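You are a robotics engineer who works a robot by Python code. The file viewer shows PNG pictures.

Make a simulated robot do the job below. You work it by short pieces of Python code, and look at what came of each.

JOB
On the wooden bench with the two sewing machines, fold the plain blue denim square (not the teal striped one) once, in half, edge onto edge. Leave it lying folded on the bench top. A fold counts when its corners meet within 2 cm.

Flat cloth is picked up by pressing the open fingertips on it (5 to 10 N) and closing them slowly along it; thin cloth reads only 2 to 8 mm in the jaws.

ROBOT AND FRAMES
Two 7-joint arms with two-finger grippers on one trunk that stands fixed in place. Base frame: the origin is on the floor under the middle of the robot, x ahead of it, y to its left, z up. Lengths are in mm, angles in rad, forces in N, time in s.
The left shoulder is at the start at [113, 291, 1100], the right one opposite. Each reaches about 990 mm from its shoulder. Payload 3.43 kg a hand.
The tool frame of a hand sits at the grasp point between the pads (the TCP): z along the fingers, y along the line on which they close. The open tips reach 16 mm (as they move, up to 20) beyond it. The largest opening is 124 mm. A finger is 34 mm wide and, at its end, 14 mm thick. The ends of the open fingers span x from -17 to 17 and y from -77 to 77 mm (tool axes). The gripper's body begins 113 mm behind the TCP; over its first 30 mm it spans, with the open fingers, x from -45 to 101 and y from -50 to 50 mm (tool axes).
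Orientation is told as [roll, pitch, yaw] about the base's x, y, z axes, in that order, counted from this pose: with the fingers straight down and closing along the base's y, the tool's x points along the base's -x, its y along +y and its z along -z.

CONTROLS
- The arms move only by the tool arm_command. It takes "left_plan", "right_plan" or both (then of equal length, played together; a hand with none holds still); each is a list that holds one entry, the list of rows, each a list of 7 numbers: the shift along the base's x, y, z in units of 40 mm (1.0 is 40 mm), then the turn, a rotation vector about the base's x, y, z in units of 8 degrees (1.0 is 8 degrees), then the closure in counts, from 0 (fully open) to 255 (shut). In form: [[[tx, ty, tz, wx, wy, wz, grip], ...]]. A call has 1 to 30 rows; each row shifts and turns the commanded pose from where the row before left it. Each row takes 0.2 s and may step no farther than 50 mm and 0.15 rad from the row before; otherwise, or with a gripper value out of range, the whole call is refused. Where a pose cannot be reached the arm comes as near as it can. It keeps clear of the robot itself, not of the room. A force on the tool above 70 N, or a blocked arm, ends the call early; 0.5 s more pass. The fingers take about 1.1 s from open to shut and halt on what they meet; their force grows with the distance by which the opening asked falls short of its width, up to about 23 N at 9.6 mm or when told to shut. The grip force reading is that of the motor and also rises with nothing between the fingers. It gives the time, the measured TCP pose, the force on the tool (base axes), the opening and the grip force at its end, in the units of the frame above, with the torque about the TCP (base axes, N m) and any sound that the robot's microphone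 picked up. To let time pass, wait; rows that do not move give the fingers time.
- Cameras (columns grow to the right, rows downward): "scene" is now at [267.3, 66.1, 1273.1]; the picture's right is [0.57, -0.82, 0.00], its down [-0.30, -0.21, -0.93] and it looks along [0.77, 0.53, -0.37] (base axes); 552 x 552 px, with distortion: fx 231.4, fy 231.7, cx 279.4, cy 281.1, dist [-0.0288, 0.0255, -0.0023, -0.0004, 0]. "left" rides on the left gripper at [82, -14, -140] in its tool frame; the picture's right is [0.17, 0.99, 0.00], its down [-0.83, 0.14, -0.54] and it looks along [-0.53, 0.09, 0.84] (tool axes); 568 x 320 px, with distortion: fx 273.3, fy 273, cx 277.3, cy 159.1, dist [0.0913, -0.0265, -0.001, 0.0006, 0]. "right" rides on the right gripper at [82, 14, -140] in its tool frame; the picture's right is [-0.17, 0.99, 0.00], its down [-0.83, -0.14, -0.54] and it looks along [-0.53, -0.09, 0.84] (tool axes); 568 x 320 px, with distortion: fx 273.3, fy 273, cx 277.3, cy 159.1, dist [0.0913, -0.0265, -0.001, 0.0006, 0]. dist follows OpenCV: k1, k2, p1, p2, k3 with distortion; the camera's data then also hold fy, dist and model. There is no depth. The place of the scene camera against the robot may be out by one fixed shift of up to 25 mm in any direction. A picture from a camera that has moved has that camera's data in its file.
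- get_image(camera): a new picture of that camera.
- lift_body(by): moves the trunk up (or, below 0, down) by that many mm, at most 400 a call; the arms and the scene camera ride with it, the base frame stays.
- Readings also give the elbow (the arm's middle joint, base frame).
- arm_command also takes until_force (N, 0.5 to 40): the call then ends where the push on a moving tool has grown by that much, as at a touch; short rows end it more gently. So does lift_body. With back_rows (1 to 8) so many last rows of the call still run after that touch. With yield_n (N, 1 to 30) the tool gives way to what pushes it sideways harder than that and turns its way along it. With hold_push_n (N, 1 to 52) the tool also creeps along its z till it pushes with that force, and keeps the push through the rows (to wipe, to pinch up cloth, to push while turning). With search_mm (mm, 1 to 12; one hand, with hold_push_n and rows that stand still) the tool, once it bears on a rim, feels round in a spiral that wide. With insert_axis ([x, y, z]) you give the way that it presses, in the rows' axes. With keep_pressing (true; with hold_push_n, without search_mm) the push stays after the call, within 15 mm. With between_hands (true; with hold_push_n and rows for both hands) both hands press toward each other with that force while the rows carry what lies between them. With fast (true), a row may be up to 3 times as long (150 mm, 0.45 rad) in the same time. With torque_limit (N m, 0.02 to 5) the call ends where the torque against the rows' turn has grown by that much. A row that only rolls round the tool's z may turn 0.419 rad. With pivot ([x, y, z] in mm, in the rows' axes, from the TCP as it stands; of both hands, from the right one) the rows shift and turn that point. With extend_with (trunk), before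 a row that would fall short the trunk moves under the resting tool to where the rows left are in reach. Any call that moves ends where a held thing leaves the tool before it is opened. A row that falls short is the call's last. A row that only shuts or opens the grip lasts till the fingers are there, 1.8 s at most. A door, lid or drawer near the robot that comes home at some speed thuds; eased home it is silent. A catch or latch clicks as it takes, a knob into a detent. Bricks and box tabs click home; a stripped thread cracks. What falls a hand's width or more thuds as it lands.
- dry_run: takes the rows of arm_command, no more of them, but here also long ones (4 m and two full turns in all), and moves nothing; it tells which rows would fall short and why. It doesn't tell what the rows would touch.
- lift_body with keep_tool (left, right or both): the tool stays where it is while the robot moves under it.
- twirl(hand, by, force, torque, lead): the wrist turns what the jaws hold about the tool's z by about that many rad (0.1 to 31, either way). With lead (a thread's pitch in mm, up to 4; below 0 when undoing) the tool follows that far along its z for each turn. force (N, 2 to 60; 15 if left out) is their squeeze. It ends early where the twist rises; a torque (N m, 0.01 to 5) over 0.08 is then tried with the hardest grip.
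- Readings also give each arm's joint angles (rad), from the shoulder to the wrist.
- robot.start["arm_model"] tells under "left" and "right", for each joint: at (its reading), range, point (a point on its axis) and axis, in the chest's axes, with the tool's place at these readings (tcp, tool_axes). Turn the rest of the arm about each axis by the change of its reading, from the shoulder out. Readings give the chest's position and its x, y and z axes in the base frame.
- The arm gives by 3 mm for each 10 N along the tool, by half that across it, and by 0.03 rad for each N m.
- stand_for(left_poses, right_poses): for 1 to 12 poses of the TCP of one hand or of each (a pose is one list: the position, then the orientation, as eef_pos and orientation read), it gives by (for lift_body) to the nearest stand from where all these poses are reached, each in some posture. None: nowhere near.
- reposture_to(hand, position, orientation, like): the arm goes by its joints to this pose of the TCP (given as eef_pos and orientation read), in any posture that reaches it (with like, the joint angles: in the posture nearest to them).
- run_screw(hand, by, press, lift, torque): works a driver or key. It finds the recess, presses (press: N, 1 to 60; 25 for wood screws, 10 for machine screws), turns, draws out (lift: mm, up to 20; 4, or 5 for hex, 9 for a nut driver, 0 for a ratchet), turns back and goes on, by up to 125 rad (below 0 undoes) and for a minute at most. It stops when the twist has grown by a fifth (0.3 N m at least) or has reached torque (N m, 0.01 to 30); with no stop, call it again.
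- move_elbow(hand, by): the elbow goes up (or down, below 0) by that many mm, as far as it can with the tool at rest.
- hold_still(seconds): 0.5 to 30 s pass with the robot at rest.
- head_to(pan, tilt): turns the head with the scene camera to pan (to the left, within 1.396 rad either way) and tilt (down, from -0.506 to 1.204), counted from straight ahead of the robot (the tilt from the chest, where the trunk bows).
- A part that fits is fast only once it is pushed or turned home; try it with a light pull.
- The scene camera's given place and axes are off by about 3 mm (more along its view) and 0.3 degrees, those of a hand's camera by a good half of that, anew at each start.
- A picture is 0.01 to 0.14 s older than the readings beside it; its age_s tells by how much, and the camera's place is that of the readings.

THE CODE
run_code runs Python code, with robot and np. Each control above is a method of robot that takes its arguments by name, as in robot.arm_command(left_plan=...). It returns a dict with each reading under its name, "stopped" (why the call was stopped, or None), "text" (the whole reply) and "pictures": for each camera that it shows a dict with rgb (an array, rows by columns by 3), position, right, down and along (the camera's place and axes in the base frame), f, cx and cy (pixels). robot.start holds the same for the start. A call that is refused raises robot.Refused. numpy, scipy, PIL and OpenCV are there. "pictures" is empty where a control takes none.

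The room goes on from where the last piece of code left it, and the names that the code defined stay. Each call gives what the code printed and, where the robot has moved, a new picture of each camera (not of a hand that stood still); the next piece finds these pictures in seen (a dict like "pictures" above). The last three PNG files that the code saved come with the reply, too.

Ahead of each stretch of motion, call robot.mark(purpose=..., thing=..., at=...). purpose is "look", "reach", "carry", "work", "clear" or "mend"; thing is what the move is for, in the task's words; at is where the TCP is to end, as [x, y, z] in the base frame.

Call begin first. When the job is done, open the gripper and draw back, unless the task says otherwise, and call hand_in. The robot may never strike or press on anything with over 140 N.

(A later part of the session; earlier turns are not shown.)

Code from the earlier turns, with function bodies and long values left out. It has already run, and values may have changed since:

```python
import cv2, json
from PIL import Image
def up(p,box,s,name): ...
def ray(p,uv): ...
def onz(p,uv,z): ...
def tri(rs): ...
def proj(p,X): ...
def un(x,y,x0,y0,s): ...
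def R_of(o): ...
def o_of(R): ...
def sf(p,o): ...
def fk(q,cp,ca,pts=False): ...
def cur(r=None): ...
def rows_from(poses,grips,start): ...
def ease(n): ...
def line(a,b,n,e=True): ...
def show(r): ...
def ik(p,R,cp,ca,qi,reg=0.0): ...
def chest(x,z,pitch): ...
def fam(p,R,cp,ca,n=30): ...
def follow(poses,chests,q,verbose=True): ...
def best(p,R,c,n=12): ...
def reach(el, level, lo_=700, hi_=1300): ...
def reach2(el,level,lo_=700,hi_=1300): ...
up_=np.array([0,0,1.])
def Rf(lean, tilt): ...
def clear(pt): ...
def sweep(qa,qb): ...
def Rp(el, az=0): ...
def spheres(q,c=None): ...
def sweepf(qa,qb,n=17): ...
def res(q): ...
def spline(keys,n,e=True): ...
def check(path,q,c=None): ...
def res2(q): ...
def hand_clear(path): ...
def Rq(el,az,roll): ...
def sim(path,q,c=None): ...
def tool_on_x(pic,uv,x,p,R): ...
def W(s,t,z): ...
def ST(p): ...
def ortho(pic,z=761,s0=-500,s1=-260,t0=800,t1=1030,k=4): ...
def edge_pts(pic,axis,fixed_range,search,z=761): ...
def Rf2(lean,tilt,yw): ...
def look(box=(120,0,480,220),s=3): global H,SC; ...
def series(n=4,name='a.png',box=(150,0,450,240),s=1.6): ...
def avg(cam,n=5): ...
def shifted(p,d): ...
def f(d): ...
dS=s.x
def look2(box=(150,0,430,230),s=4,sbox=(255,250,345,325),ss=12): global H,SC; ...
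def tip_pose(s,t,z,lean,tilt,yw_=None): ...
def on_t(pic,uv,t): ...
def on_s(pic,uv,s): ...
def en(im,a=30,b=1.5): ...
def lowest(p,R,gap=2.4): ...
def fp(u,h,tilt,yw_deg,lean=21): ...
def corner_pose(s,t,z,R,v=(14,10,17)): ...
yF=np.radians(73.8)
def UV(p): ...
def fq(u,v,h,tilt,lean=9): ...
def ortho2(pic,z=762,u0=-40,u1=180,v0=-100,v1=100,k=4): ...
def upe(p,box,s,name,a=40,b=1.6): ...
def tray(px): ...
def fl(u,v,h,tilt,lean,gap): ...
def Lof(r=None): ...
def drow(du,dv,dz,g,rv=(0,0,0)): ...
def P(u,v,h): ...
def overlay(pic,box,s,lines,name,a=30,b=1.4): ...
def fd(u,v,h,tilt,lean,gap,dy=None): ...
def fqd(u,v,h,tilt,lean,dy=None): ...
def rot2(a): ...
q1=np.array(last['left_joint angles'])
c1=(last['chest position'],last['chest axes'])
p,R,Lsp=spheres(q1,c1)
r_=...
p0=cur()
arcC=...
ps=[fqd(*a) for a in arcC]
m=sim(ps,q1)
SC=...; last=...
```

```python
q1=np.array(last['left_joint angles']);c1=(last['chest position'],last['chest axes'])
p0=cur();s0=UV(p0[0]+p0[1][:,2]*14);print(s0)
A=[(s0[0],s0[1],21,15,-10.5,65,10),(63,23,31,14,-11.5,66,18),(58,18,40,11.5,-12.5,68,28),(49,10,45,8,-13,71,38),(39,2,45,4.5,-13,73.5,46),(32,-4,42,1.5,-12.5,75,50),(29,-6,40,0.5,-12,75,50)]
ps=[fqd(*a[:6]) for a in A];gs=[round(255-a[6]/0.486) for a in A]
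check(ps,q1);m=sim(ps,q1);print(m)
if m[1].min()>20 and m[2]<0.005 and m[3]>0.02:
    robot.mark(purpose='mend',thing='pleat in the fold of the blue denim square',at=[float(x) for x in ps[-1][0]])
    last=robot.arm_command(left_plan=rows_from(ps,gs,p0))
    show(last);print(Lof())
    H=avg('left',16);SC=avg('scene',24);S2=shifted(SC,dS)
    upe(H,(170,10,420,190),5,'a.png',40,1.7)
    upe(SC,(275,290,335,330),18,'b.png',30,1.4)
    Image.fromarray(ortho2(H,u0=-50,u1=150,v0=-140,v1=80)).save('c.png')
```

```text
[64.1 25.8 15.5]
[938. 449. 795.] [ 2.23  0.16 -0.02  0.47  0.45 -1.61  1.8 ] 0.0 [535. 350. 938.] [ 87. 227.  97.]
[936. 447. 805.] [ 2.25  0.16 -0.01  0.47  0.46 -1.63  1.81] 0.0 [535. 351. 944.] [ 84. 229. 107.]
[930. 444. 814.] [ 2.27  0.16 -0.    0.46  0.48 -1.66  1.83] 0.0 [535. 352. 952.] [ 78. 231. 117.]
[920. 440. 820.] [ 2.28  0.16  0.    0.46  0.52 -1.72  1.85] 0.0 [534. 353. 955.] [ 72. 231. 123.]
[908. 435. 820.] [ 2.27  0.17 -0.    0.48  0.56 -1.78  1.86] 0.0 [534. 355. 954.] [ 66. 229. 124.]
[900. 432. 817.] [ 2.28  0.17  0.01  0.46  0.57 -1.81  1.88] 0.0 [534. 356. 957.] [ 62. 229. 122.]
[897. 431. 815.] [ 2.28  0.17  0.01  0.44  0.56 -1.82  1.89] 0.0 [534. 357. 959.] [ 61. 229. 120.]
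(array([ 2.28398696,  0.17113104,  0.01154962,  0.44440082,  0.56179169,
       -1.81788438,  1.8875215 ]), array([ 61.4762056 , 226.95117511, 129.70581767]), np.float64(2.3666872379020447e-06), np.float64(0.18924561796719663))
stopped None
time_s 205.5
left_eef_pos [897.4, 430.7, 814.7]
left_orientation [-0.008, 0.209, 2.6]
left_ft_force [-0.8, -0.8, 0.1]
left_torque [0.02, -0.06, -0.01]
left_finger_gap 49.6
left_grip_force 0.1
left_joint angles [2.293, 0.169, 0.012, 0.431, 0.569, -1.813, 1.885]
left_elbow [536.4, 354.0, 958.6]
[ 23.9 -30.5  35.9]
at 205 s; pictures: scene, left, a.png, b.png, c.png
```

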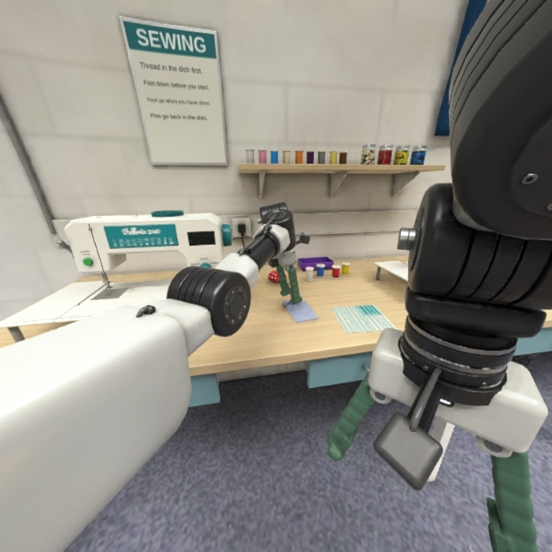

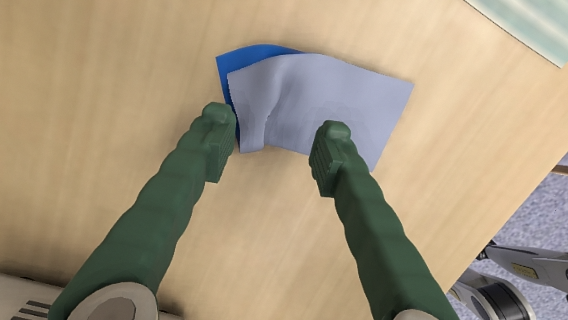

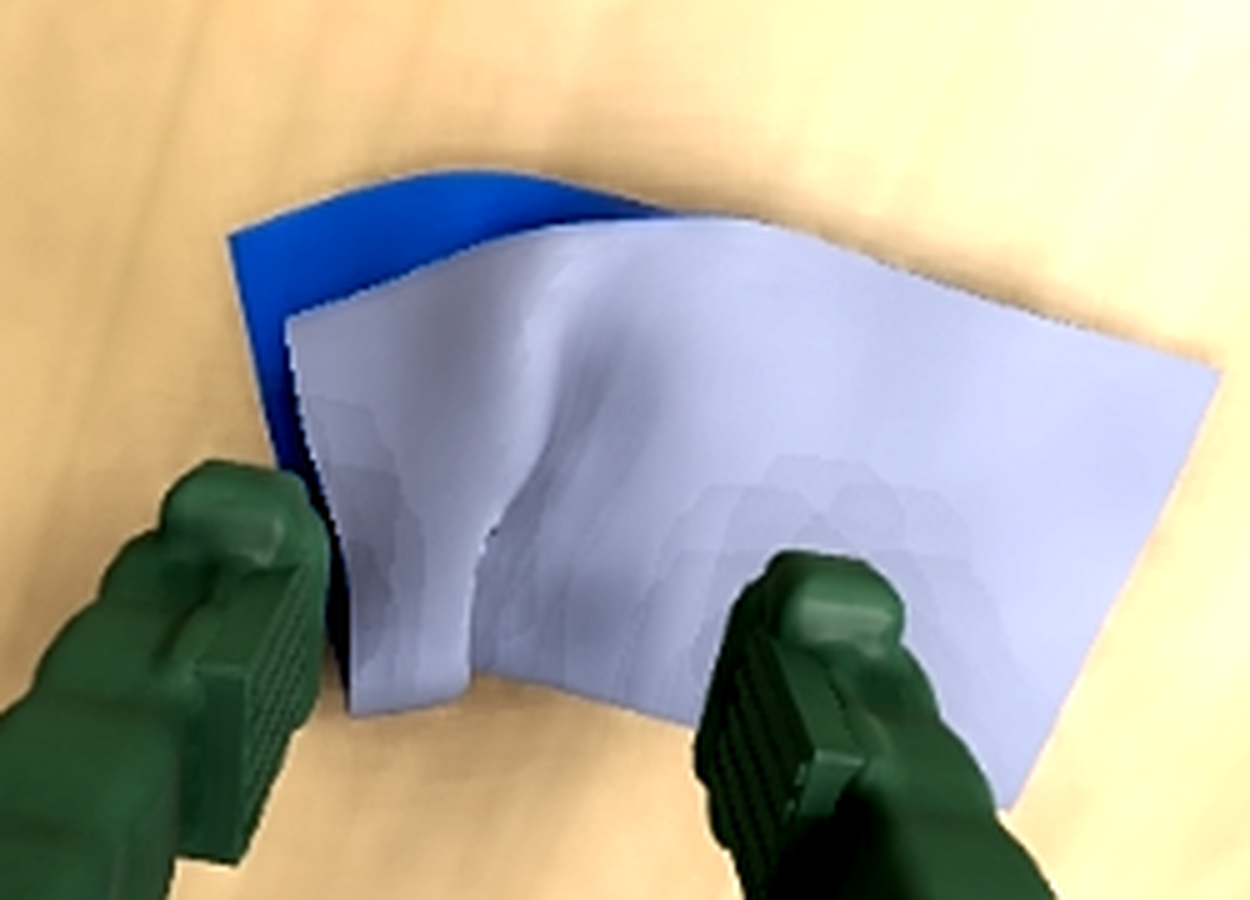

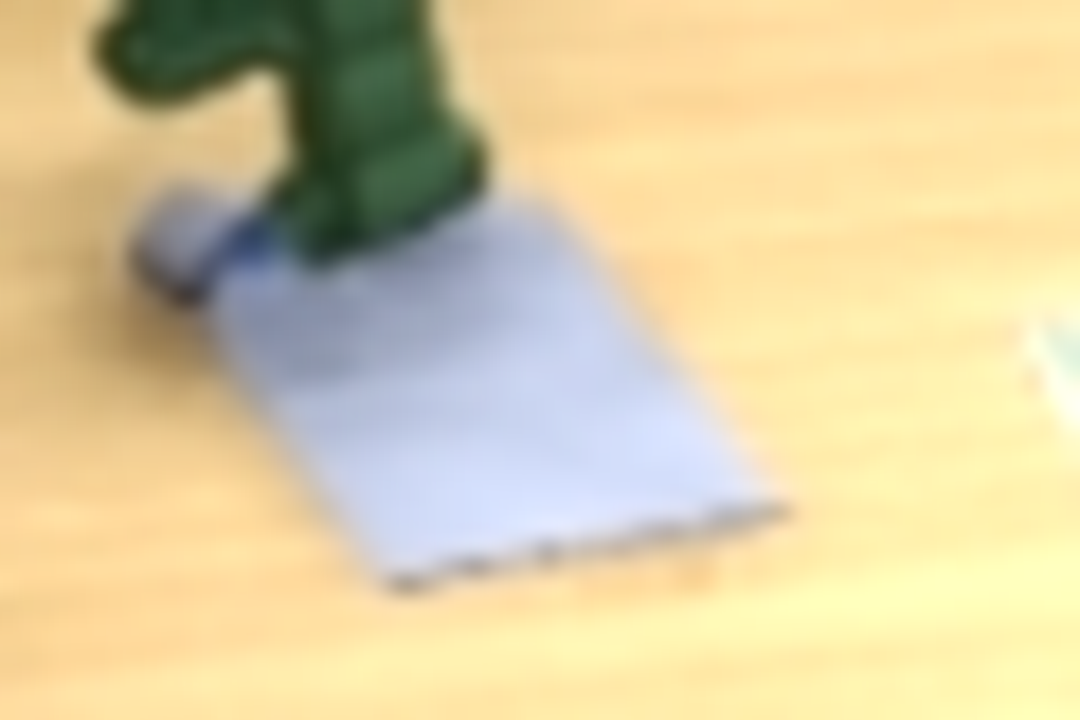

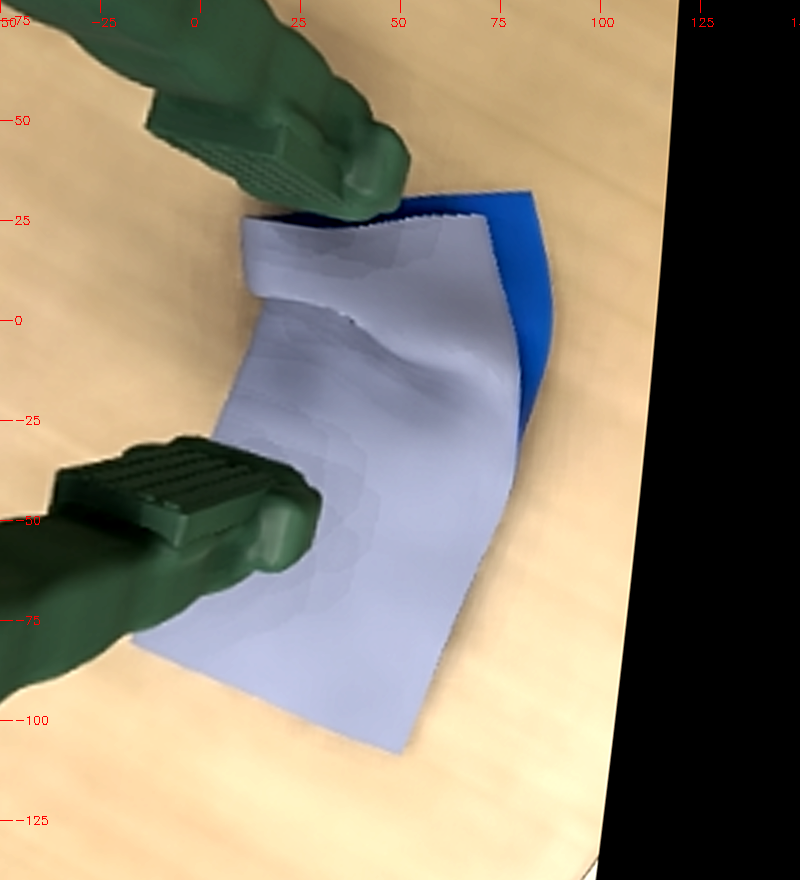

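```python
q1=np.array(last['left_joint angles']);c1=(last['chest position'],last['chest axes'])
p0=cur()
A=[(29.5,-8,35,0.6,-12.5,74,44),(30.5,-11,27,0.7,-13.3,72.5,37),(31,-13,19,0.7,-14,71,32),(31,-13,13,0.7,-14,71,32)]
ps=[fqd(*a[:6]) for a in A];gs=[round(255-a[6]/0.486) for a in A]
check(ps,q1);m=sim(ps,q1);print(m)
if m[1].min()>20 and m[2]<0.005 and m[3]>0.02:
    robot.mark(purpose='mend',thing='pleat in the fold of the blue denim square',at=[float(x) for x in ps[-1][0]-up_*4])
    last=robot.arm_command(left_plan=rows_from(ps,gs,p0))
    g=gs[-1]
    last=robot.arm_command(left_plan=[[drow(0,0,0,g)]*4],hold_push_n=6)
    show(last);p,R=cur();print(UV(p+R[:,2]*14))
    F=np.array(last['left_ft_force']);T_=np.array(last['left_torque']);print('tool F',(R.T@F).round(1),'tool T',(R.T@T_).round(3))
    H=avg('left',8)
    upe(H,(170,30,420,210),5,'a.png',40,1.7)
    Image.fromarray(ortho2(H,u0=-50,u1=150,v0=-140,v1=80)).save('c.png')
```

```text
[897. 429. 810.] [ 2.26  0.17  0.01  0.47  0.58 -1.83  1.85] 0.0 [534. 356. 951.] [ 61. 227. 115.]
[897. 426. 802.] [ 2.23  0.17  0.02  0.52  0.6  -1.84  1.82] 0.0 [534. 356. 937.] [ 60. 222. 106.]
[897. 424. 794.] [ 2.2   0.16  0.04  0.56  0.6  -1.84  1.79] 0.0 [533. 355. 927.] [ 58. 218.  98.]
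[897. 424. 788.] [ 2.19  0.16  0.04  0.57  0.6  -1.84  1.78] 0.0 [533. 355. 922.] [ 58. 217.  92.]
(array([ 2.1876728 ,  0.16339863,  0.04139494,  0.5665368 ,  0.60485182,
       -1.8351642 ,  1.78187106]), array([ 57.76876575, 216.88399079, 114.13009761]), np.float64(3.2384196741087664e-06), np.float64(0.16733009460807224))
stopped None
time_s 207.9
left_eef_pos [898.1, 424.0, 782.3]
left_orientation [-0.016, 0.243, 2.523]
left_ft_force [1.2, 0.0, 3.4]
left_torque [-0.03, 0.06, 0.01]
left_finger_gap 32.1
left_grip_force 0.1
left_joint angles [2.185, 0.161, 0.047, 0.559, 0.613, -1.822, 1.773]
left_elbow [534.9, 354.8, 922.0]
[ 32.3 -12.8   7.7]
tool F [ 1.8 -0.7 -3.1] tool T [-0.055 -0.032 -0.023]
at 208 s; pictures: scene, left, a.png, c.png
```

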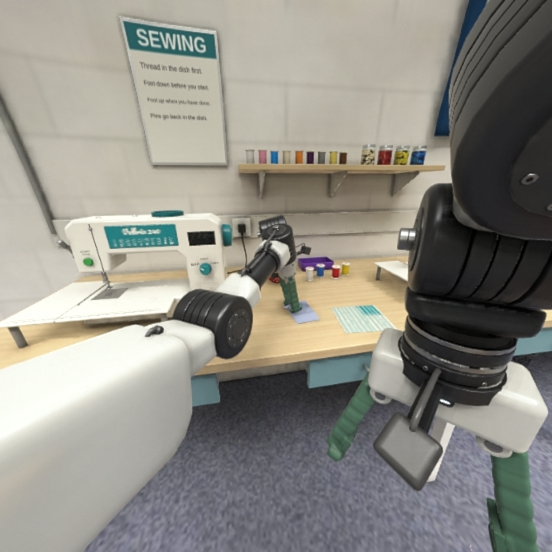

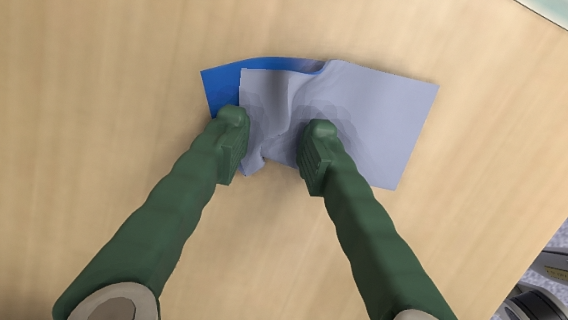

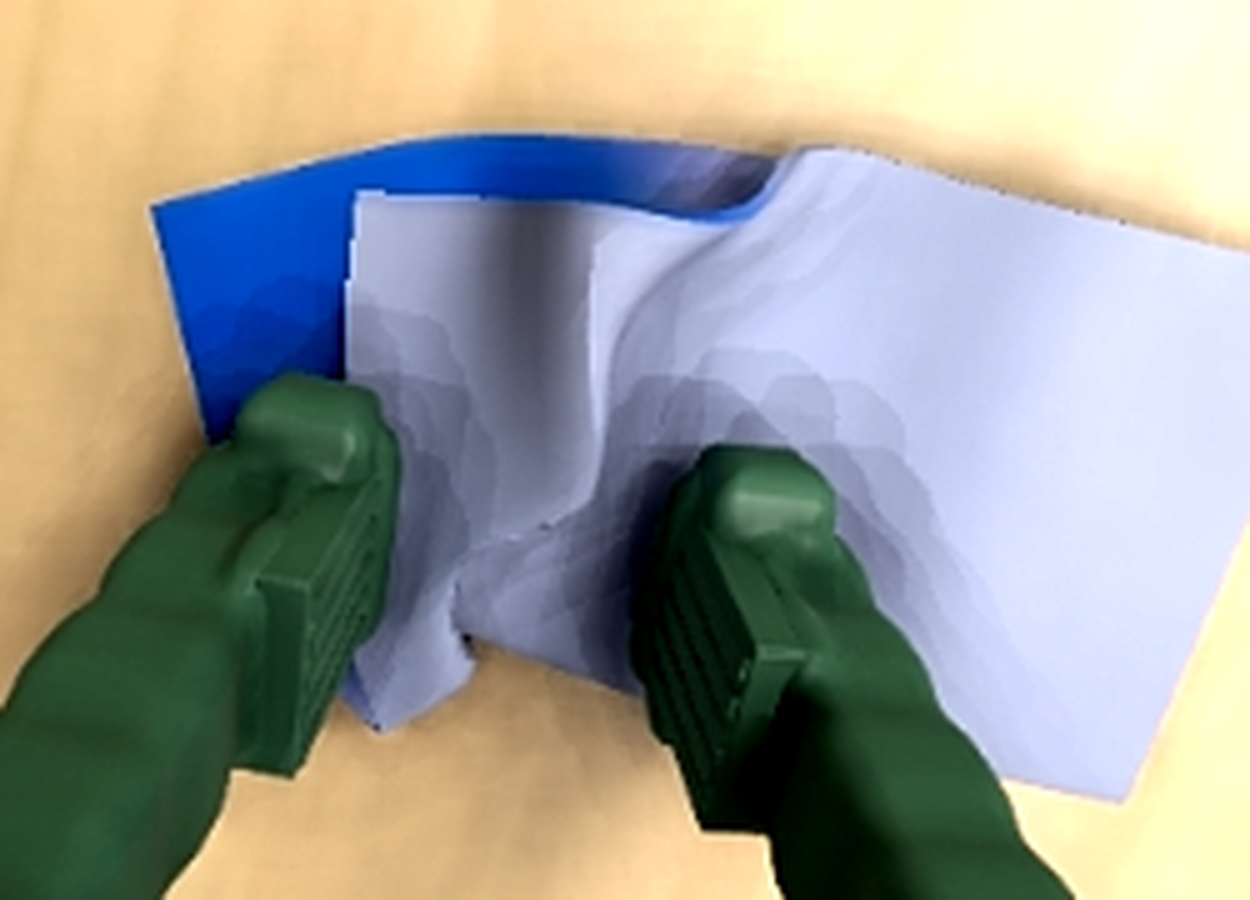

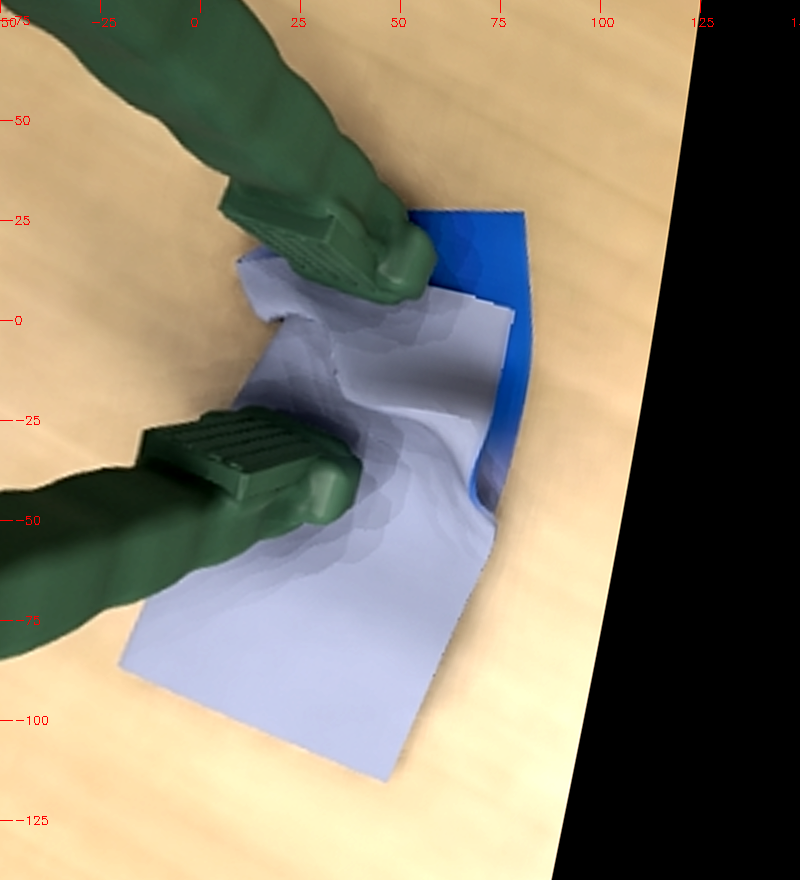

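```python
p,R=cur()
mdir=np.array([np.cos(yF+np.radians(71)),np.sin(yF+np.radians(71)),0])
rv=mdir*np.radians(0.5)   # less tilt: the left fingertip comes down
gs=[round(255-x/0.486) for x in (36,40,44,48,52,56,60,64,66)]
rows=[drow(0,0,0,g,rv),drow(0,0,0,g,rv),drow(0,0,0,g)]+[drow(0,0,0,x) for x in gs]
last=robot.arm_command(left_plan=[rows],hold_push_n=6)
show(last);p,R=cur();print(UV(p+R[:,2]*14))
F=np.array(last['left_ft_force']);T_=np.array(last['left_torque']);print('tool F',(R.T@F).round(1),'tool T',(R.T@T_).round(3))
H=avg('left',8);SC=avg('scene',16);S2=shifted(SC,dS)
upe(H,(170,30,440,210),4,'a.png',40,1.7)
upe(SC,(275,290,335,330),18,'b.png',30,1.4)
Image.fromarray(ortho2(H,u0=-50,u1=150,v0=-140,v1=80)).save('c.png')
```

```text
stopped None
time_s 211.4
left_eef_pos [898.2, 424.0, 782.7]
left_orientation [0.003, 0.247, 2.523]
left_ft_force [-0.2, 0.6, 5.2]
left_torque [-0.01, 0.08, 0.01]
left_finger_gap 69.4
left_grip_force 0.1
left_joint angles [2.208, 0.162, 0.07, 0.513, 0.59, -1.808, 1.782]
left_elbow [535.2, 353.5, 926.4]
[ 32.4 -13.1   8.1]
tool F [ 0.8 -0.4 -5.2] tool T [-0.05  -0.059 -0.023]
at 213 s; pictures: scene, left, a.png, b.png, c.png
```

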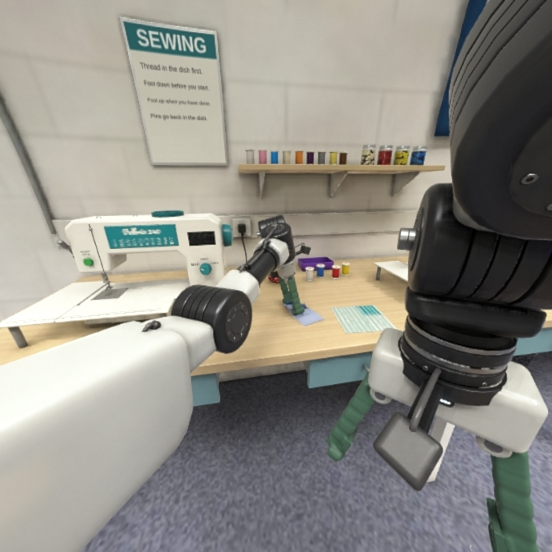

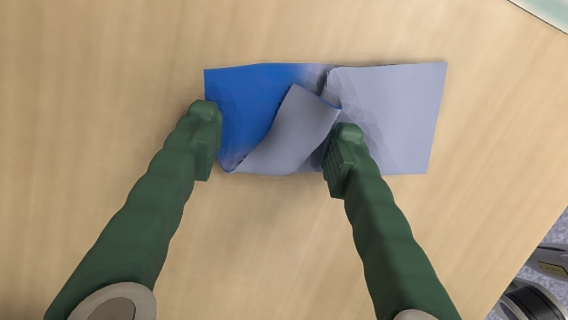

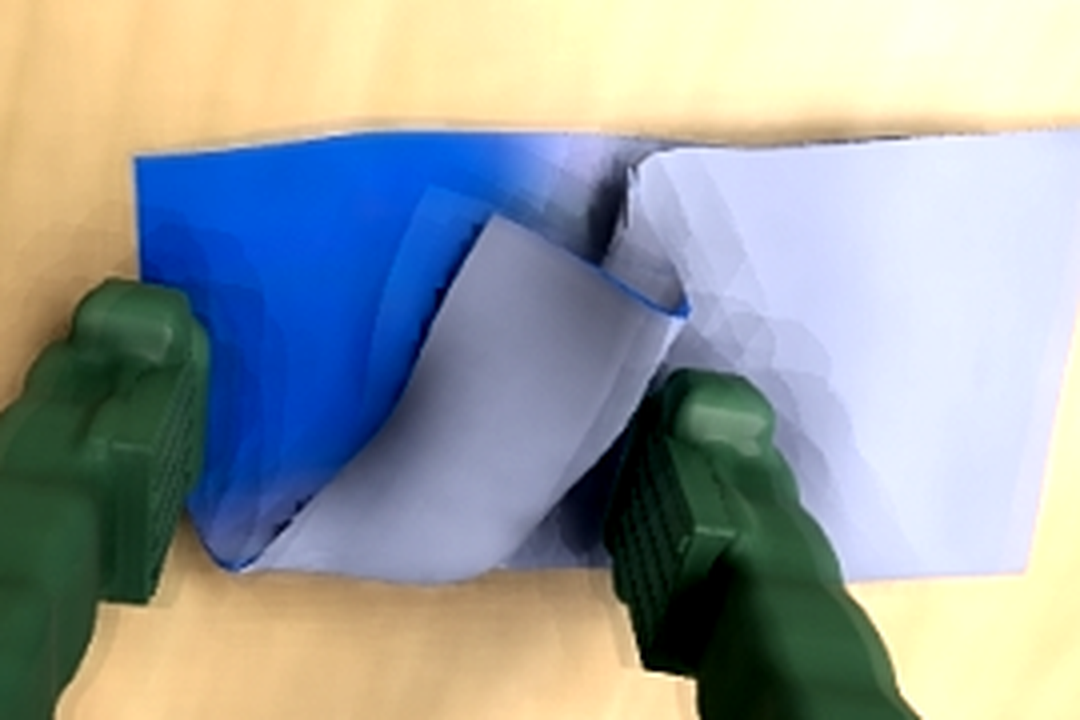

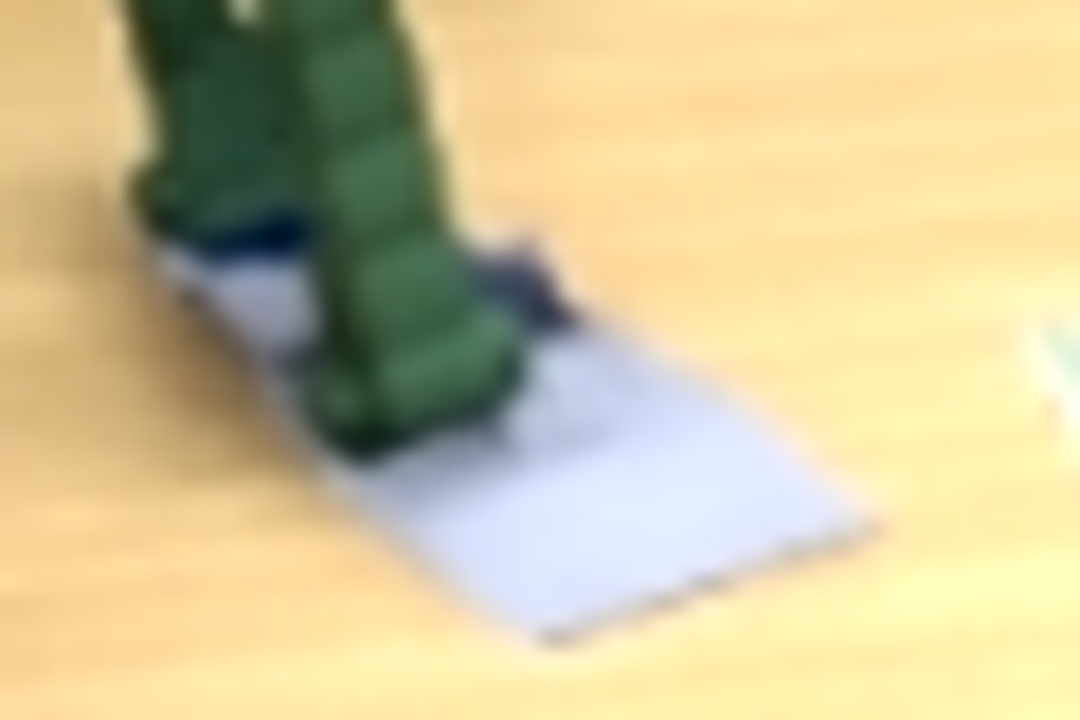

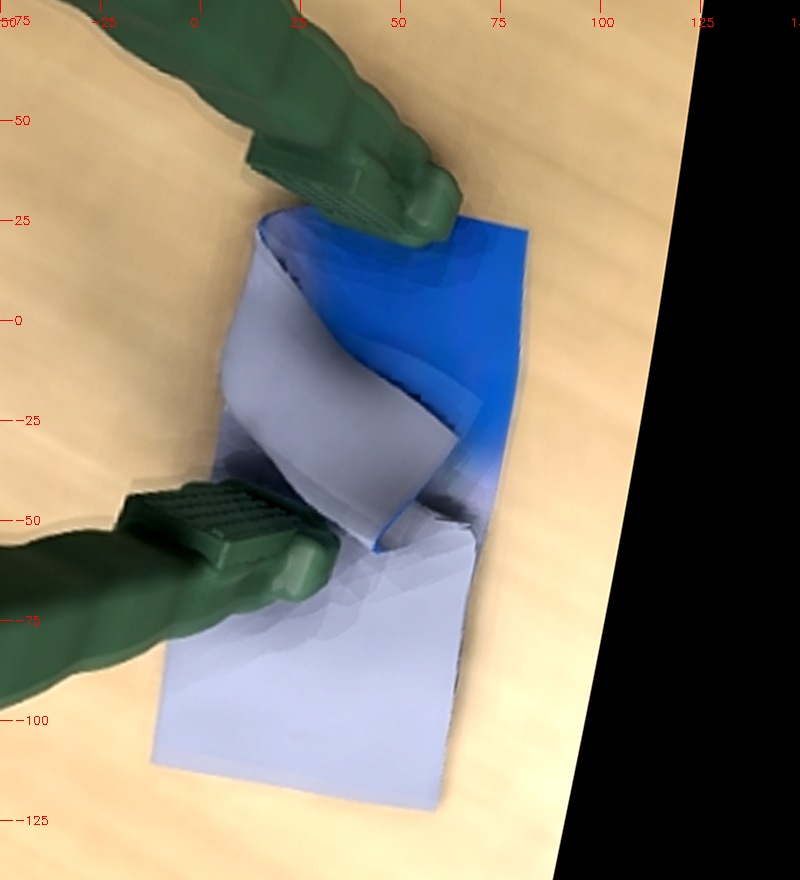

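```python
r_=robot.get_image(camera='left');print(r_['time_s'],r_['left_ft_force'],r_['left_finger_gap'])
H=avg('left',8);SC=avg('scene',16);S2=shifted(SC,dS)
r_=robot.get_image(camera='left');print(r_['time_s'])
upe(H,(190,40,370,190),7,'a.png',40,1.7)
upe(SC,(278,296,322,330),25,'b.png',30,1.4)
Image.fromarray(ortho2(H,u0=-50,u1=150,v0=-140,v1=80)).save('c.png')
```

```text
Traceback (most recent call last):
  File "code131", line 1, in <module>
    r_=robot.get_image(camera='left');print(r_['time_s'],r_['left_ft_force'],r_['left_finger_gap'])
                                            ~~^^^^^^^^^^
KeyError: 'time_s'
at 213 s; pictures: none, as the robot has not moved
```

```python
print(r_['text'][-300:])
Ha=robot.get_image(camera='left')['pictures']['left']
H=avg('left',10);SC=avg('scene',16);S2=shifted(SC,dS)
print('change',np.abs(cv2.blur(Ha['rgb'].astype(float),(3,3))-cv2.blur(H['rgb'].astype(float),(3,3))).max())
upe(H,(190,40,370,190),7,'a.png',40,1.7)
upe(SC,(278,296,322,330),25,'b.png',30,1.4)
Image.fromarray(ortho2(H,u0=-50,u1=150,v0=-140,v1=80)).save('c.png')
```

```text
taken
change 7.2222222222222285
at 213 s; pictures: a.png, b.png, c.png
```

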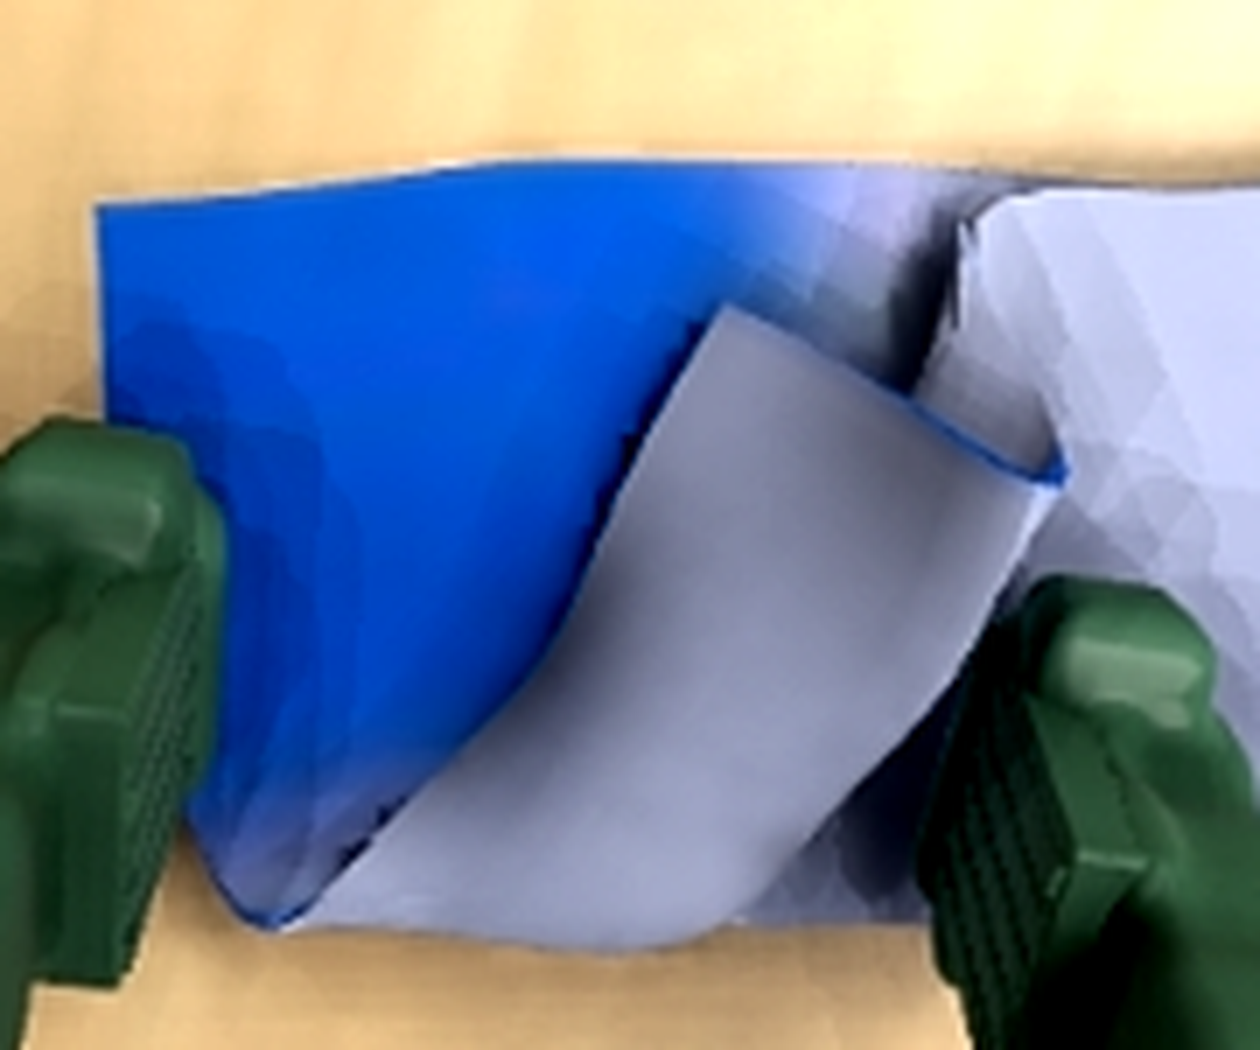

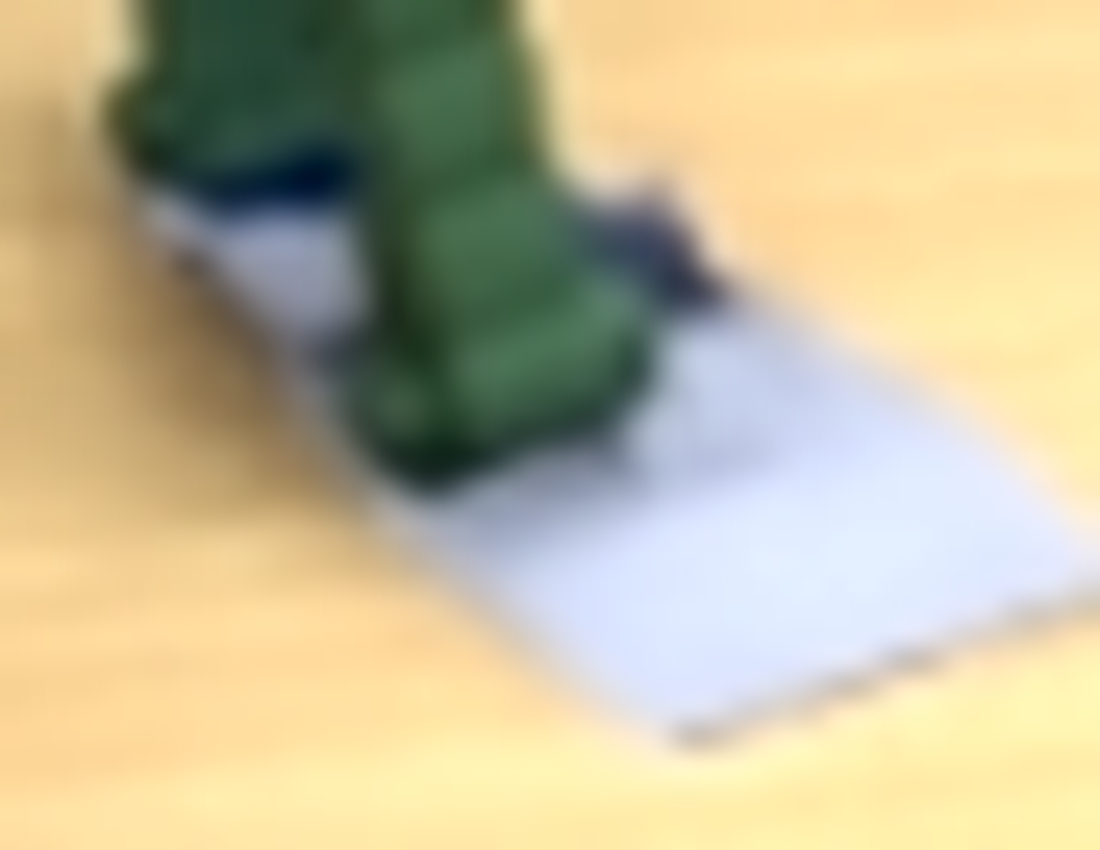

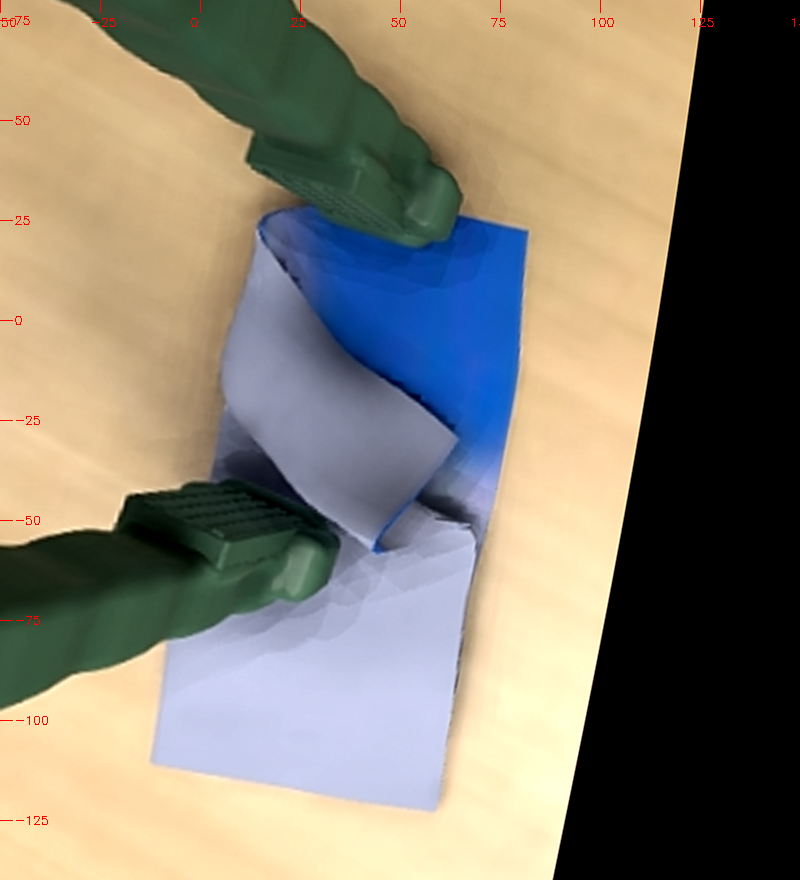

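```python
print(UV(np.array(H['position'])))
Ls=[]
for nm,px in dict(corner=(293.3,83),M=(341.5,108),valley=(327,72),side1=(279,108),side2=(267,134),crease=(322,139),basecorner=(203.5,69)).items():
    pts=[tuple(UV(onz(H,px,761+h)).round().astype(int)) for h in (2,10,18,26,34)]
    print(nm,[tuple(int(k) for k in x) for x in pts])
    if nm in('corner','M','valley'): Ls.append(([tuple(int(k) for k in x) for x in pts],dict(corner=(255,0,0),M=(0,170,0),valley=(0,0,0))[nm],3))
SC=avg('scene',40);S2=shifted(SC,dS)
overlay(S2,(290,296,318,320),38,Ls,'b.png',30,1.5)
```

```text
[ 77.4 -14.2 177.4]
corner [(65, -30, 2), (65, -29, 10), (66, -28, 18), (66, -28, 26), (67, -27, 34)]
M [(44, -58, 2), (45, -56, 10), (47, -54, 18), (48, -52, 26), (50, -50, 34)]
valley [(67, -51, 2), (68, -49, 10), (68, -48, 18), (68, -46, 26), (69, -44, 34)]
side1 [(51, -18, 2), (52, -18, 10), (54, -18, 18), (55, -18, 26), (56, -18, 34)]
side2 [(36, -8, 2), (38, -8, 10), (40, -8, 18), (42, -9, 26), (44, -9, 34)]
crease [(26, -43, 2), (28, -42, 10), (31, -40, 18), (33, -39, 26), (35, -38, 34)]
basecorner [(82, 22, 2), (82, 20, 10), (81, 19, 18), (81, 17, 26), (81, 15, 34)]
at 213 s; pictures: b.png
```

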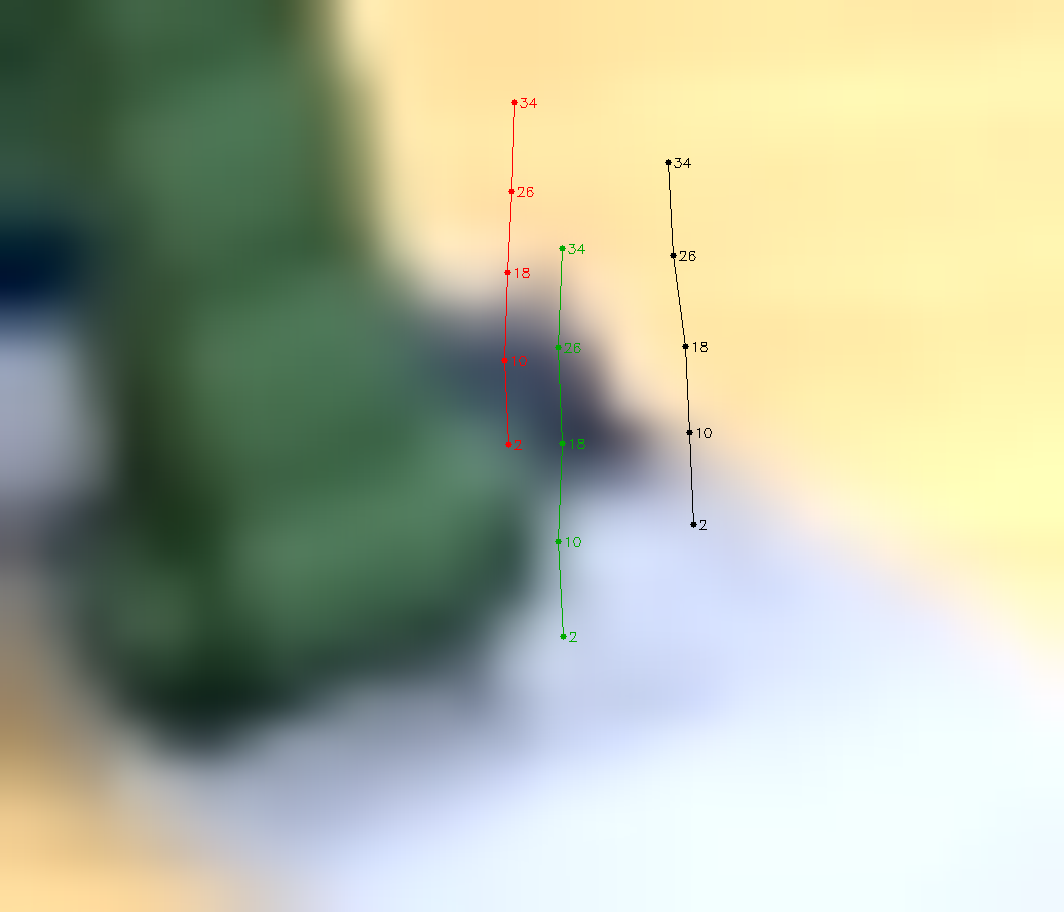

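```python
q1=np.array(last['left_joint angles']);c1=(last['chest position'],last['chest axes'])
p0=cur();s0=UV(p0[0]+p0[1][:,2]*14)
A=[(s0[0],s0[1],18,0,-14,71,69),(32.5,-13.5,32,0,-14,71,69),(33.5,-17,44,0,-13.8,70.5,65),(37,-28,50,0,-13,69,54),(41,-41,50,0.1,-12.3,67,42),(43.2,-48.5,46,0.1,-12,66,35),(43.5,-49.7,38,0.1,-12,66,34),(43.5,-49.7,30,0.1,-12,66,34),(43.5,-49.7,23,0.1,-12,66,34),(43.5,-49.7,17.5,0.1,-12,66,34),(43.5,-49.7,13.5,0.1,-12,66,34)]
ps=[fqd(*a[:6]) for a in A];gs=[round(255-a[6]/0.486) for a in A]
check(ps,q1);m=sim(ps,q1);print(m)
if m[1].min()>20 and m[2]<0.005 and m[3]>0.02:
    robot.mark(purpose='mend',thing='pleat in the top layer of the blue denim square',at=[float(x) for x in ps[-1][0]-up_*5])
    last=robot.arm_command(left_plan=rows_from(ps,gs,(p0[0]-up_*3,p0[1])))
    show(last);p,R=cur();print(UV(p+R[:,2]*14))
    H=avg('left',8);SC=avg('scene',12);S2=shifted(SC,dS)
    upe(H,(150,30,400,210),5,'a.png',40,1.7)
    Image.fromarray(ortho2(H,u0=-50,u1=150,v0=-140,v1=80)).save('c.png')
```

```text
[898. 424. 793.] [ 2.22  0.16  0.06  0.51  0.59 -1.82  1.79] 0.0 [534. 355. 935.] [ 58. 221.  97.]
[898. 423. 807.] [ 2.25  0.17  0.05  0.49  0.58 -1.83  1.8 ] 0.0 [534. 355. 946.] [ 58. 225. 111.]
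[898. 420. 819.] [ 2.28  0.16  0.04  0.47  0.57 -1.83  1.81] 0.0 [534. 354. 956.] [ 62. 231. 123.]
[899. 408. 825.] [ 2.3   0.15  0.03  0.44  0.54 -1.84  1.82] 0.0 [535. 348. 964.] [ 74. 239. 129.]
[899. 395. 825.] [ 2.3   0.13  0.02  0.43  0.53 -1.84  1.82] 0.0 [536. 341. 966.] [ 88. 246. 130.]
[899. 387. 821.] [ 2.29  0.12  0.02  0.44  0.53 -1.85  1.81] 0.0 [537. 337. 962.] [ 96. 248. 126.]
[899. 386. 813.] [ 2.27  0.12  0.02  0.46  0.55 -1.85  1.8 ] 0.0 [537. 336. 954.] [ 97. 245. 118.]
[899. 386. 805.] [ 2.26  0.12  0.02  0.48  0.55 -1.84  1.79] 0.0 [537. 336. 948.] [ 97. 243. 110.]
[899. 386. 798.] [ 2.24  0.12  0.02  0.49  0.56 -1.84  1.79] 0.0 [537. 336. 942.] [ 97. 241. 103.]
[899. 386. 792.] [ 2.23  0.12  0.02  0.5   0.57 -1.84  1.78] 0.0 [537. 335. 937.] [ 97. 239.  97.]
[899. 386. 788.] [ 2.22  0.12  0.03  0.5   0.57 -1.84  1.78] 0.0 [536. 335. 934.] [ 97. 238.  93.]
(array([ 2.22239851,  0.11591274,  0.02535589,  0.50087242,  0.56823092,
       -1.83615274,  1.77902346]), array([ 57.95900739, 221.46436076, 125.2302653 ]), np.float64(2.160874363136234e-06), np.float64(0.15965547128754753))
stopped None
time_s 215.2
left_eef_pos [900.1, 385.5, 786.9]
left_orientation [-0.005, 0.207, 2.443]
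left_ft_force [-0.2, -0.5, -0.3]
left_torque [-0.01, 0.0, -0.01]
left_finger_gap 34.7
left_grip_force 0.1
left_joint angles [2.225, 0.113, 0.021, 0.492, 0.581, -1.829, 1.773]
left_elbow [534.8, 334.5, 937.8]
[ 44.4 -49.5  12.2]
at 215 s; pictures: scene, left, a.png, c.png
```

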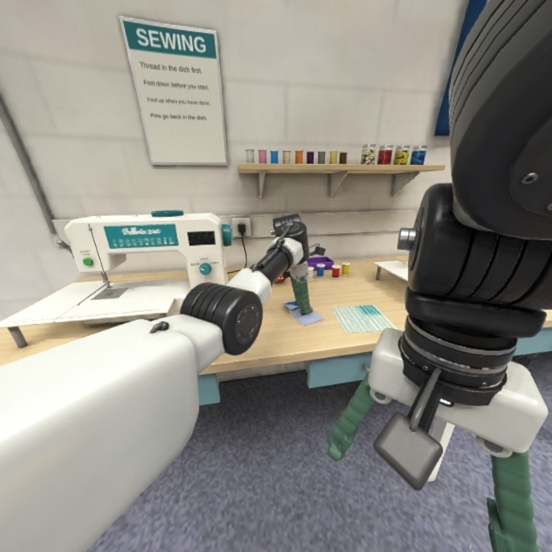

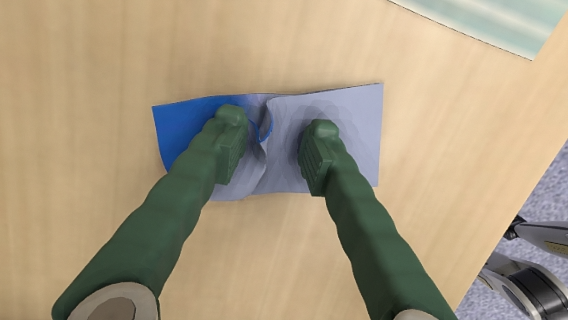

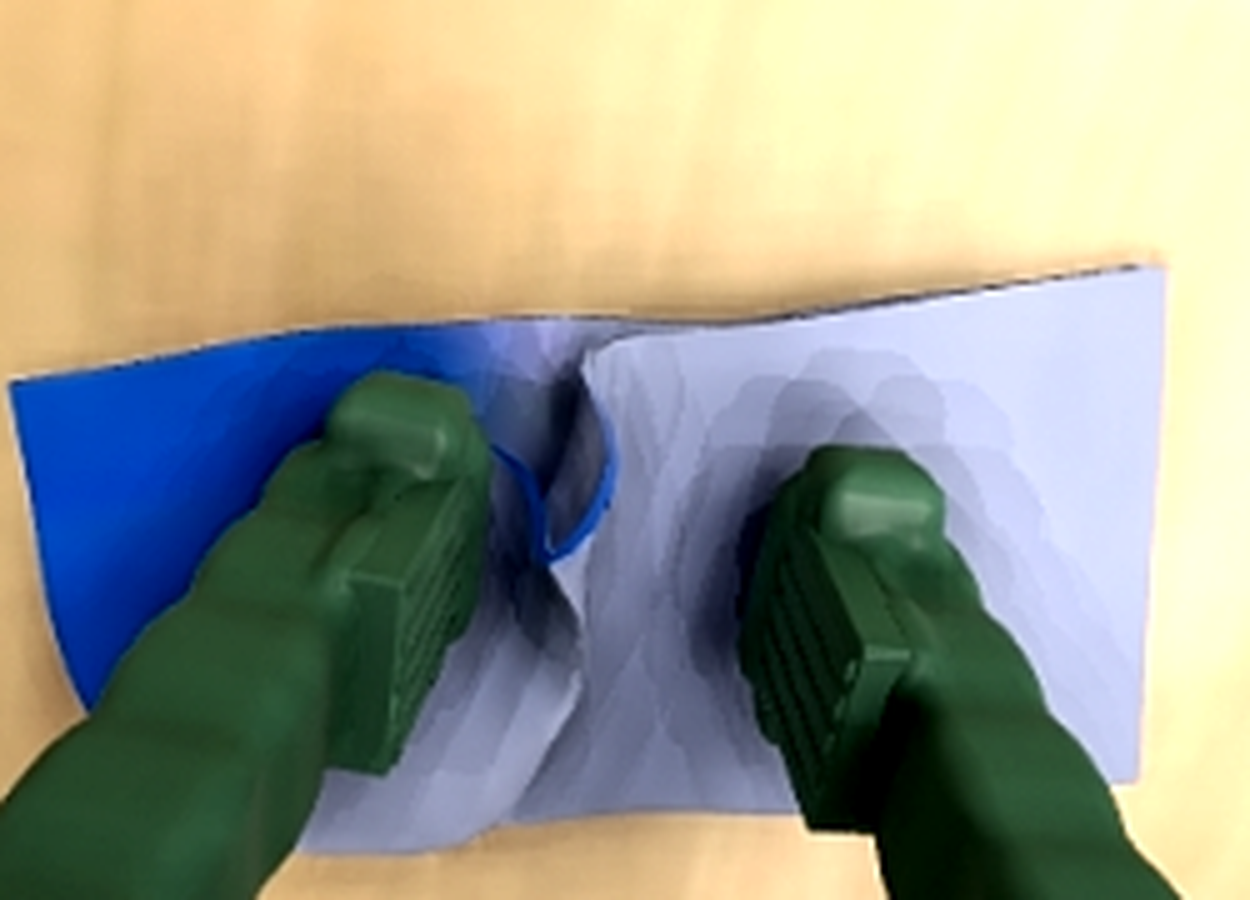

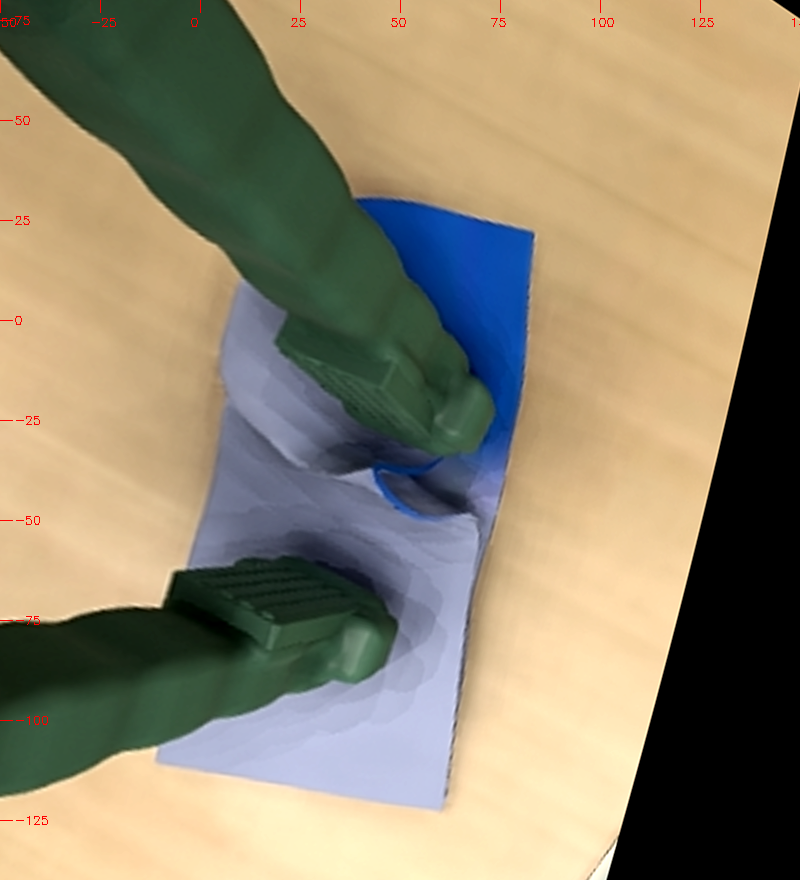

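```python
g=gs[-1]
gs2=[round(255-x/0.486) for x in (38,43,48,53,58,63,68,72,75)]
rows=[drow(0,0,0,g)]*4+[drow(0,0,0,x) for x in gs2]
robot.mark(purpose='mend',thing='pleat in the top layer of the blue denim square',at=[float(x) for x in cur()[0]-up_*4])
last=robot.arm_command(left_plan=[rows],hold_push_n=4)
show(last);p,R=cur();print(UV(p+R[:,2]*14))
F=np.array(last['left_ft_force']);T_=np.array(last['left_torque']);print('tool F',(R.T@F).round(1),'tool T',(R.T@T_).round(3))
H=robot.get_image(camera='left')['pictures']['left'];SC=avg('scene',4);S2=shifted(SC,dS)
upe(H,(150,30,420,220),4,'a.png',40,1.7)
upe(SC,(275,290,335,335),18,'b.png',30,1.4)
Image.fromarray(ortho2(H,u0=-50,u1=150,v0=-160,v1=60)).save('c.png')
```

```text
stopped None
time_s 217.9
left_eef_pos [901.5, 385.3, 783.0]
left_orientation [-0.001, 0.211, 2.442]
left_ft_force [0.4, 0.2, 3.4]
left_torque [0.0, 0.06, -0.04]
left_finger_gap 74.5
left_grip_force 0.1
left_joint angles [2.227, 0.112, 0.035, 0.478, 0.574, -1.815, 1.773]
left_elbow [538.0, 334.8, 934.5]
[ 45.8 -49.3   8.3]
tool F [ 0.9 -0.4 -3.3] tool T [-0.046 -0.046  0.031]
at 218 s; pictures: scene, left, a.png, b.png, c.png
```

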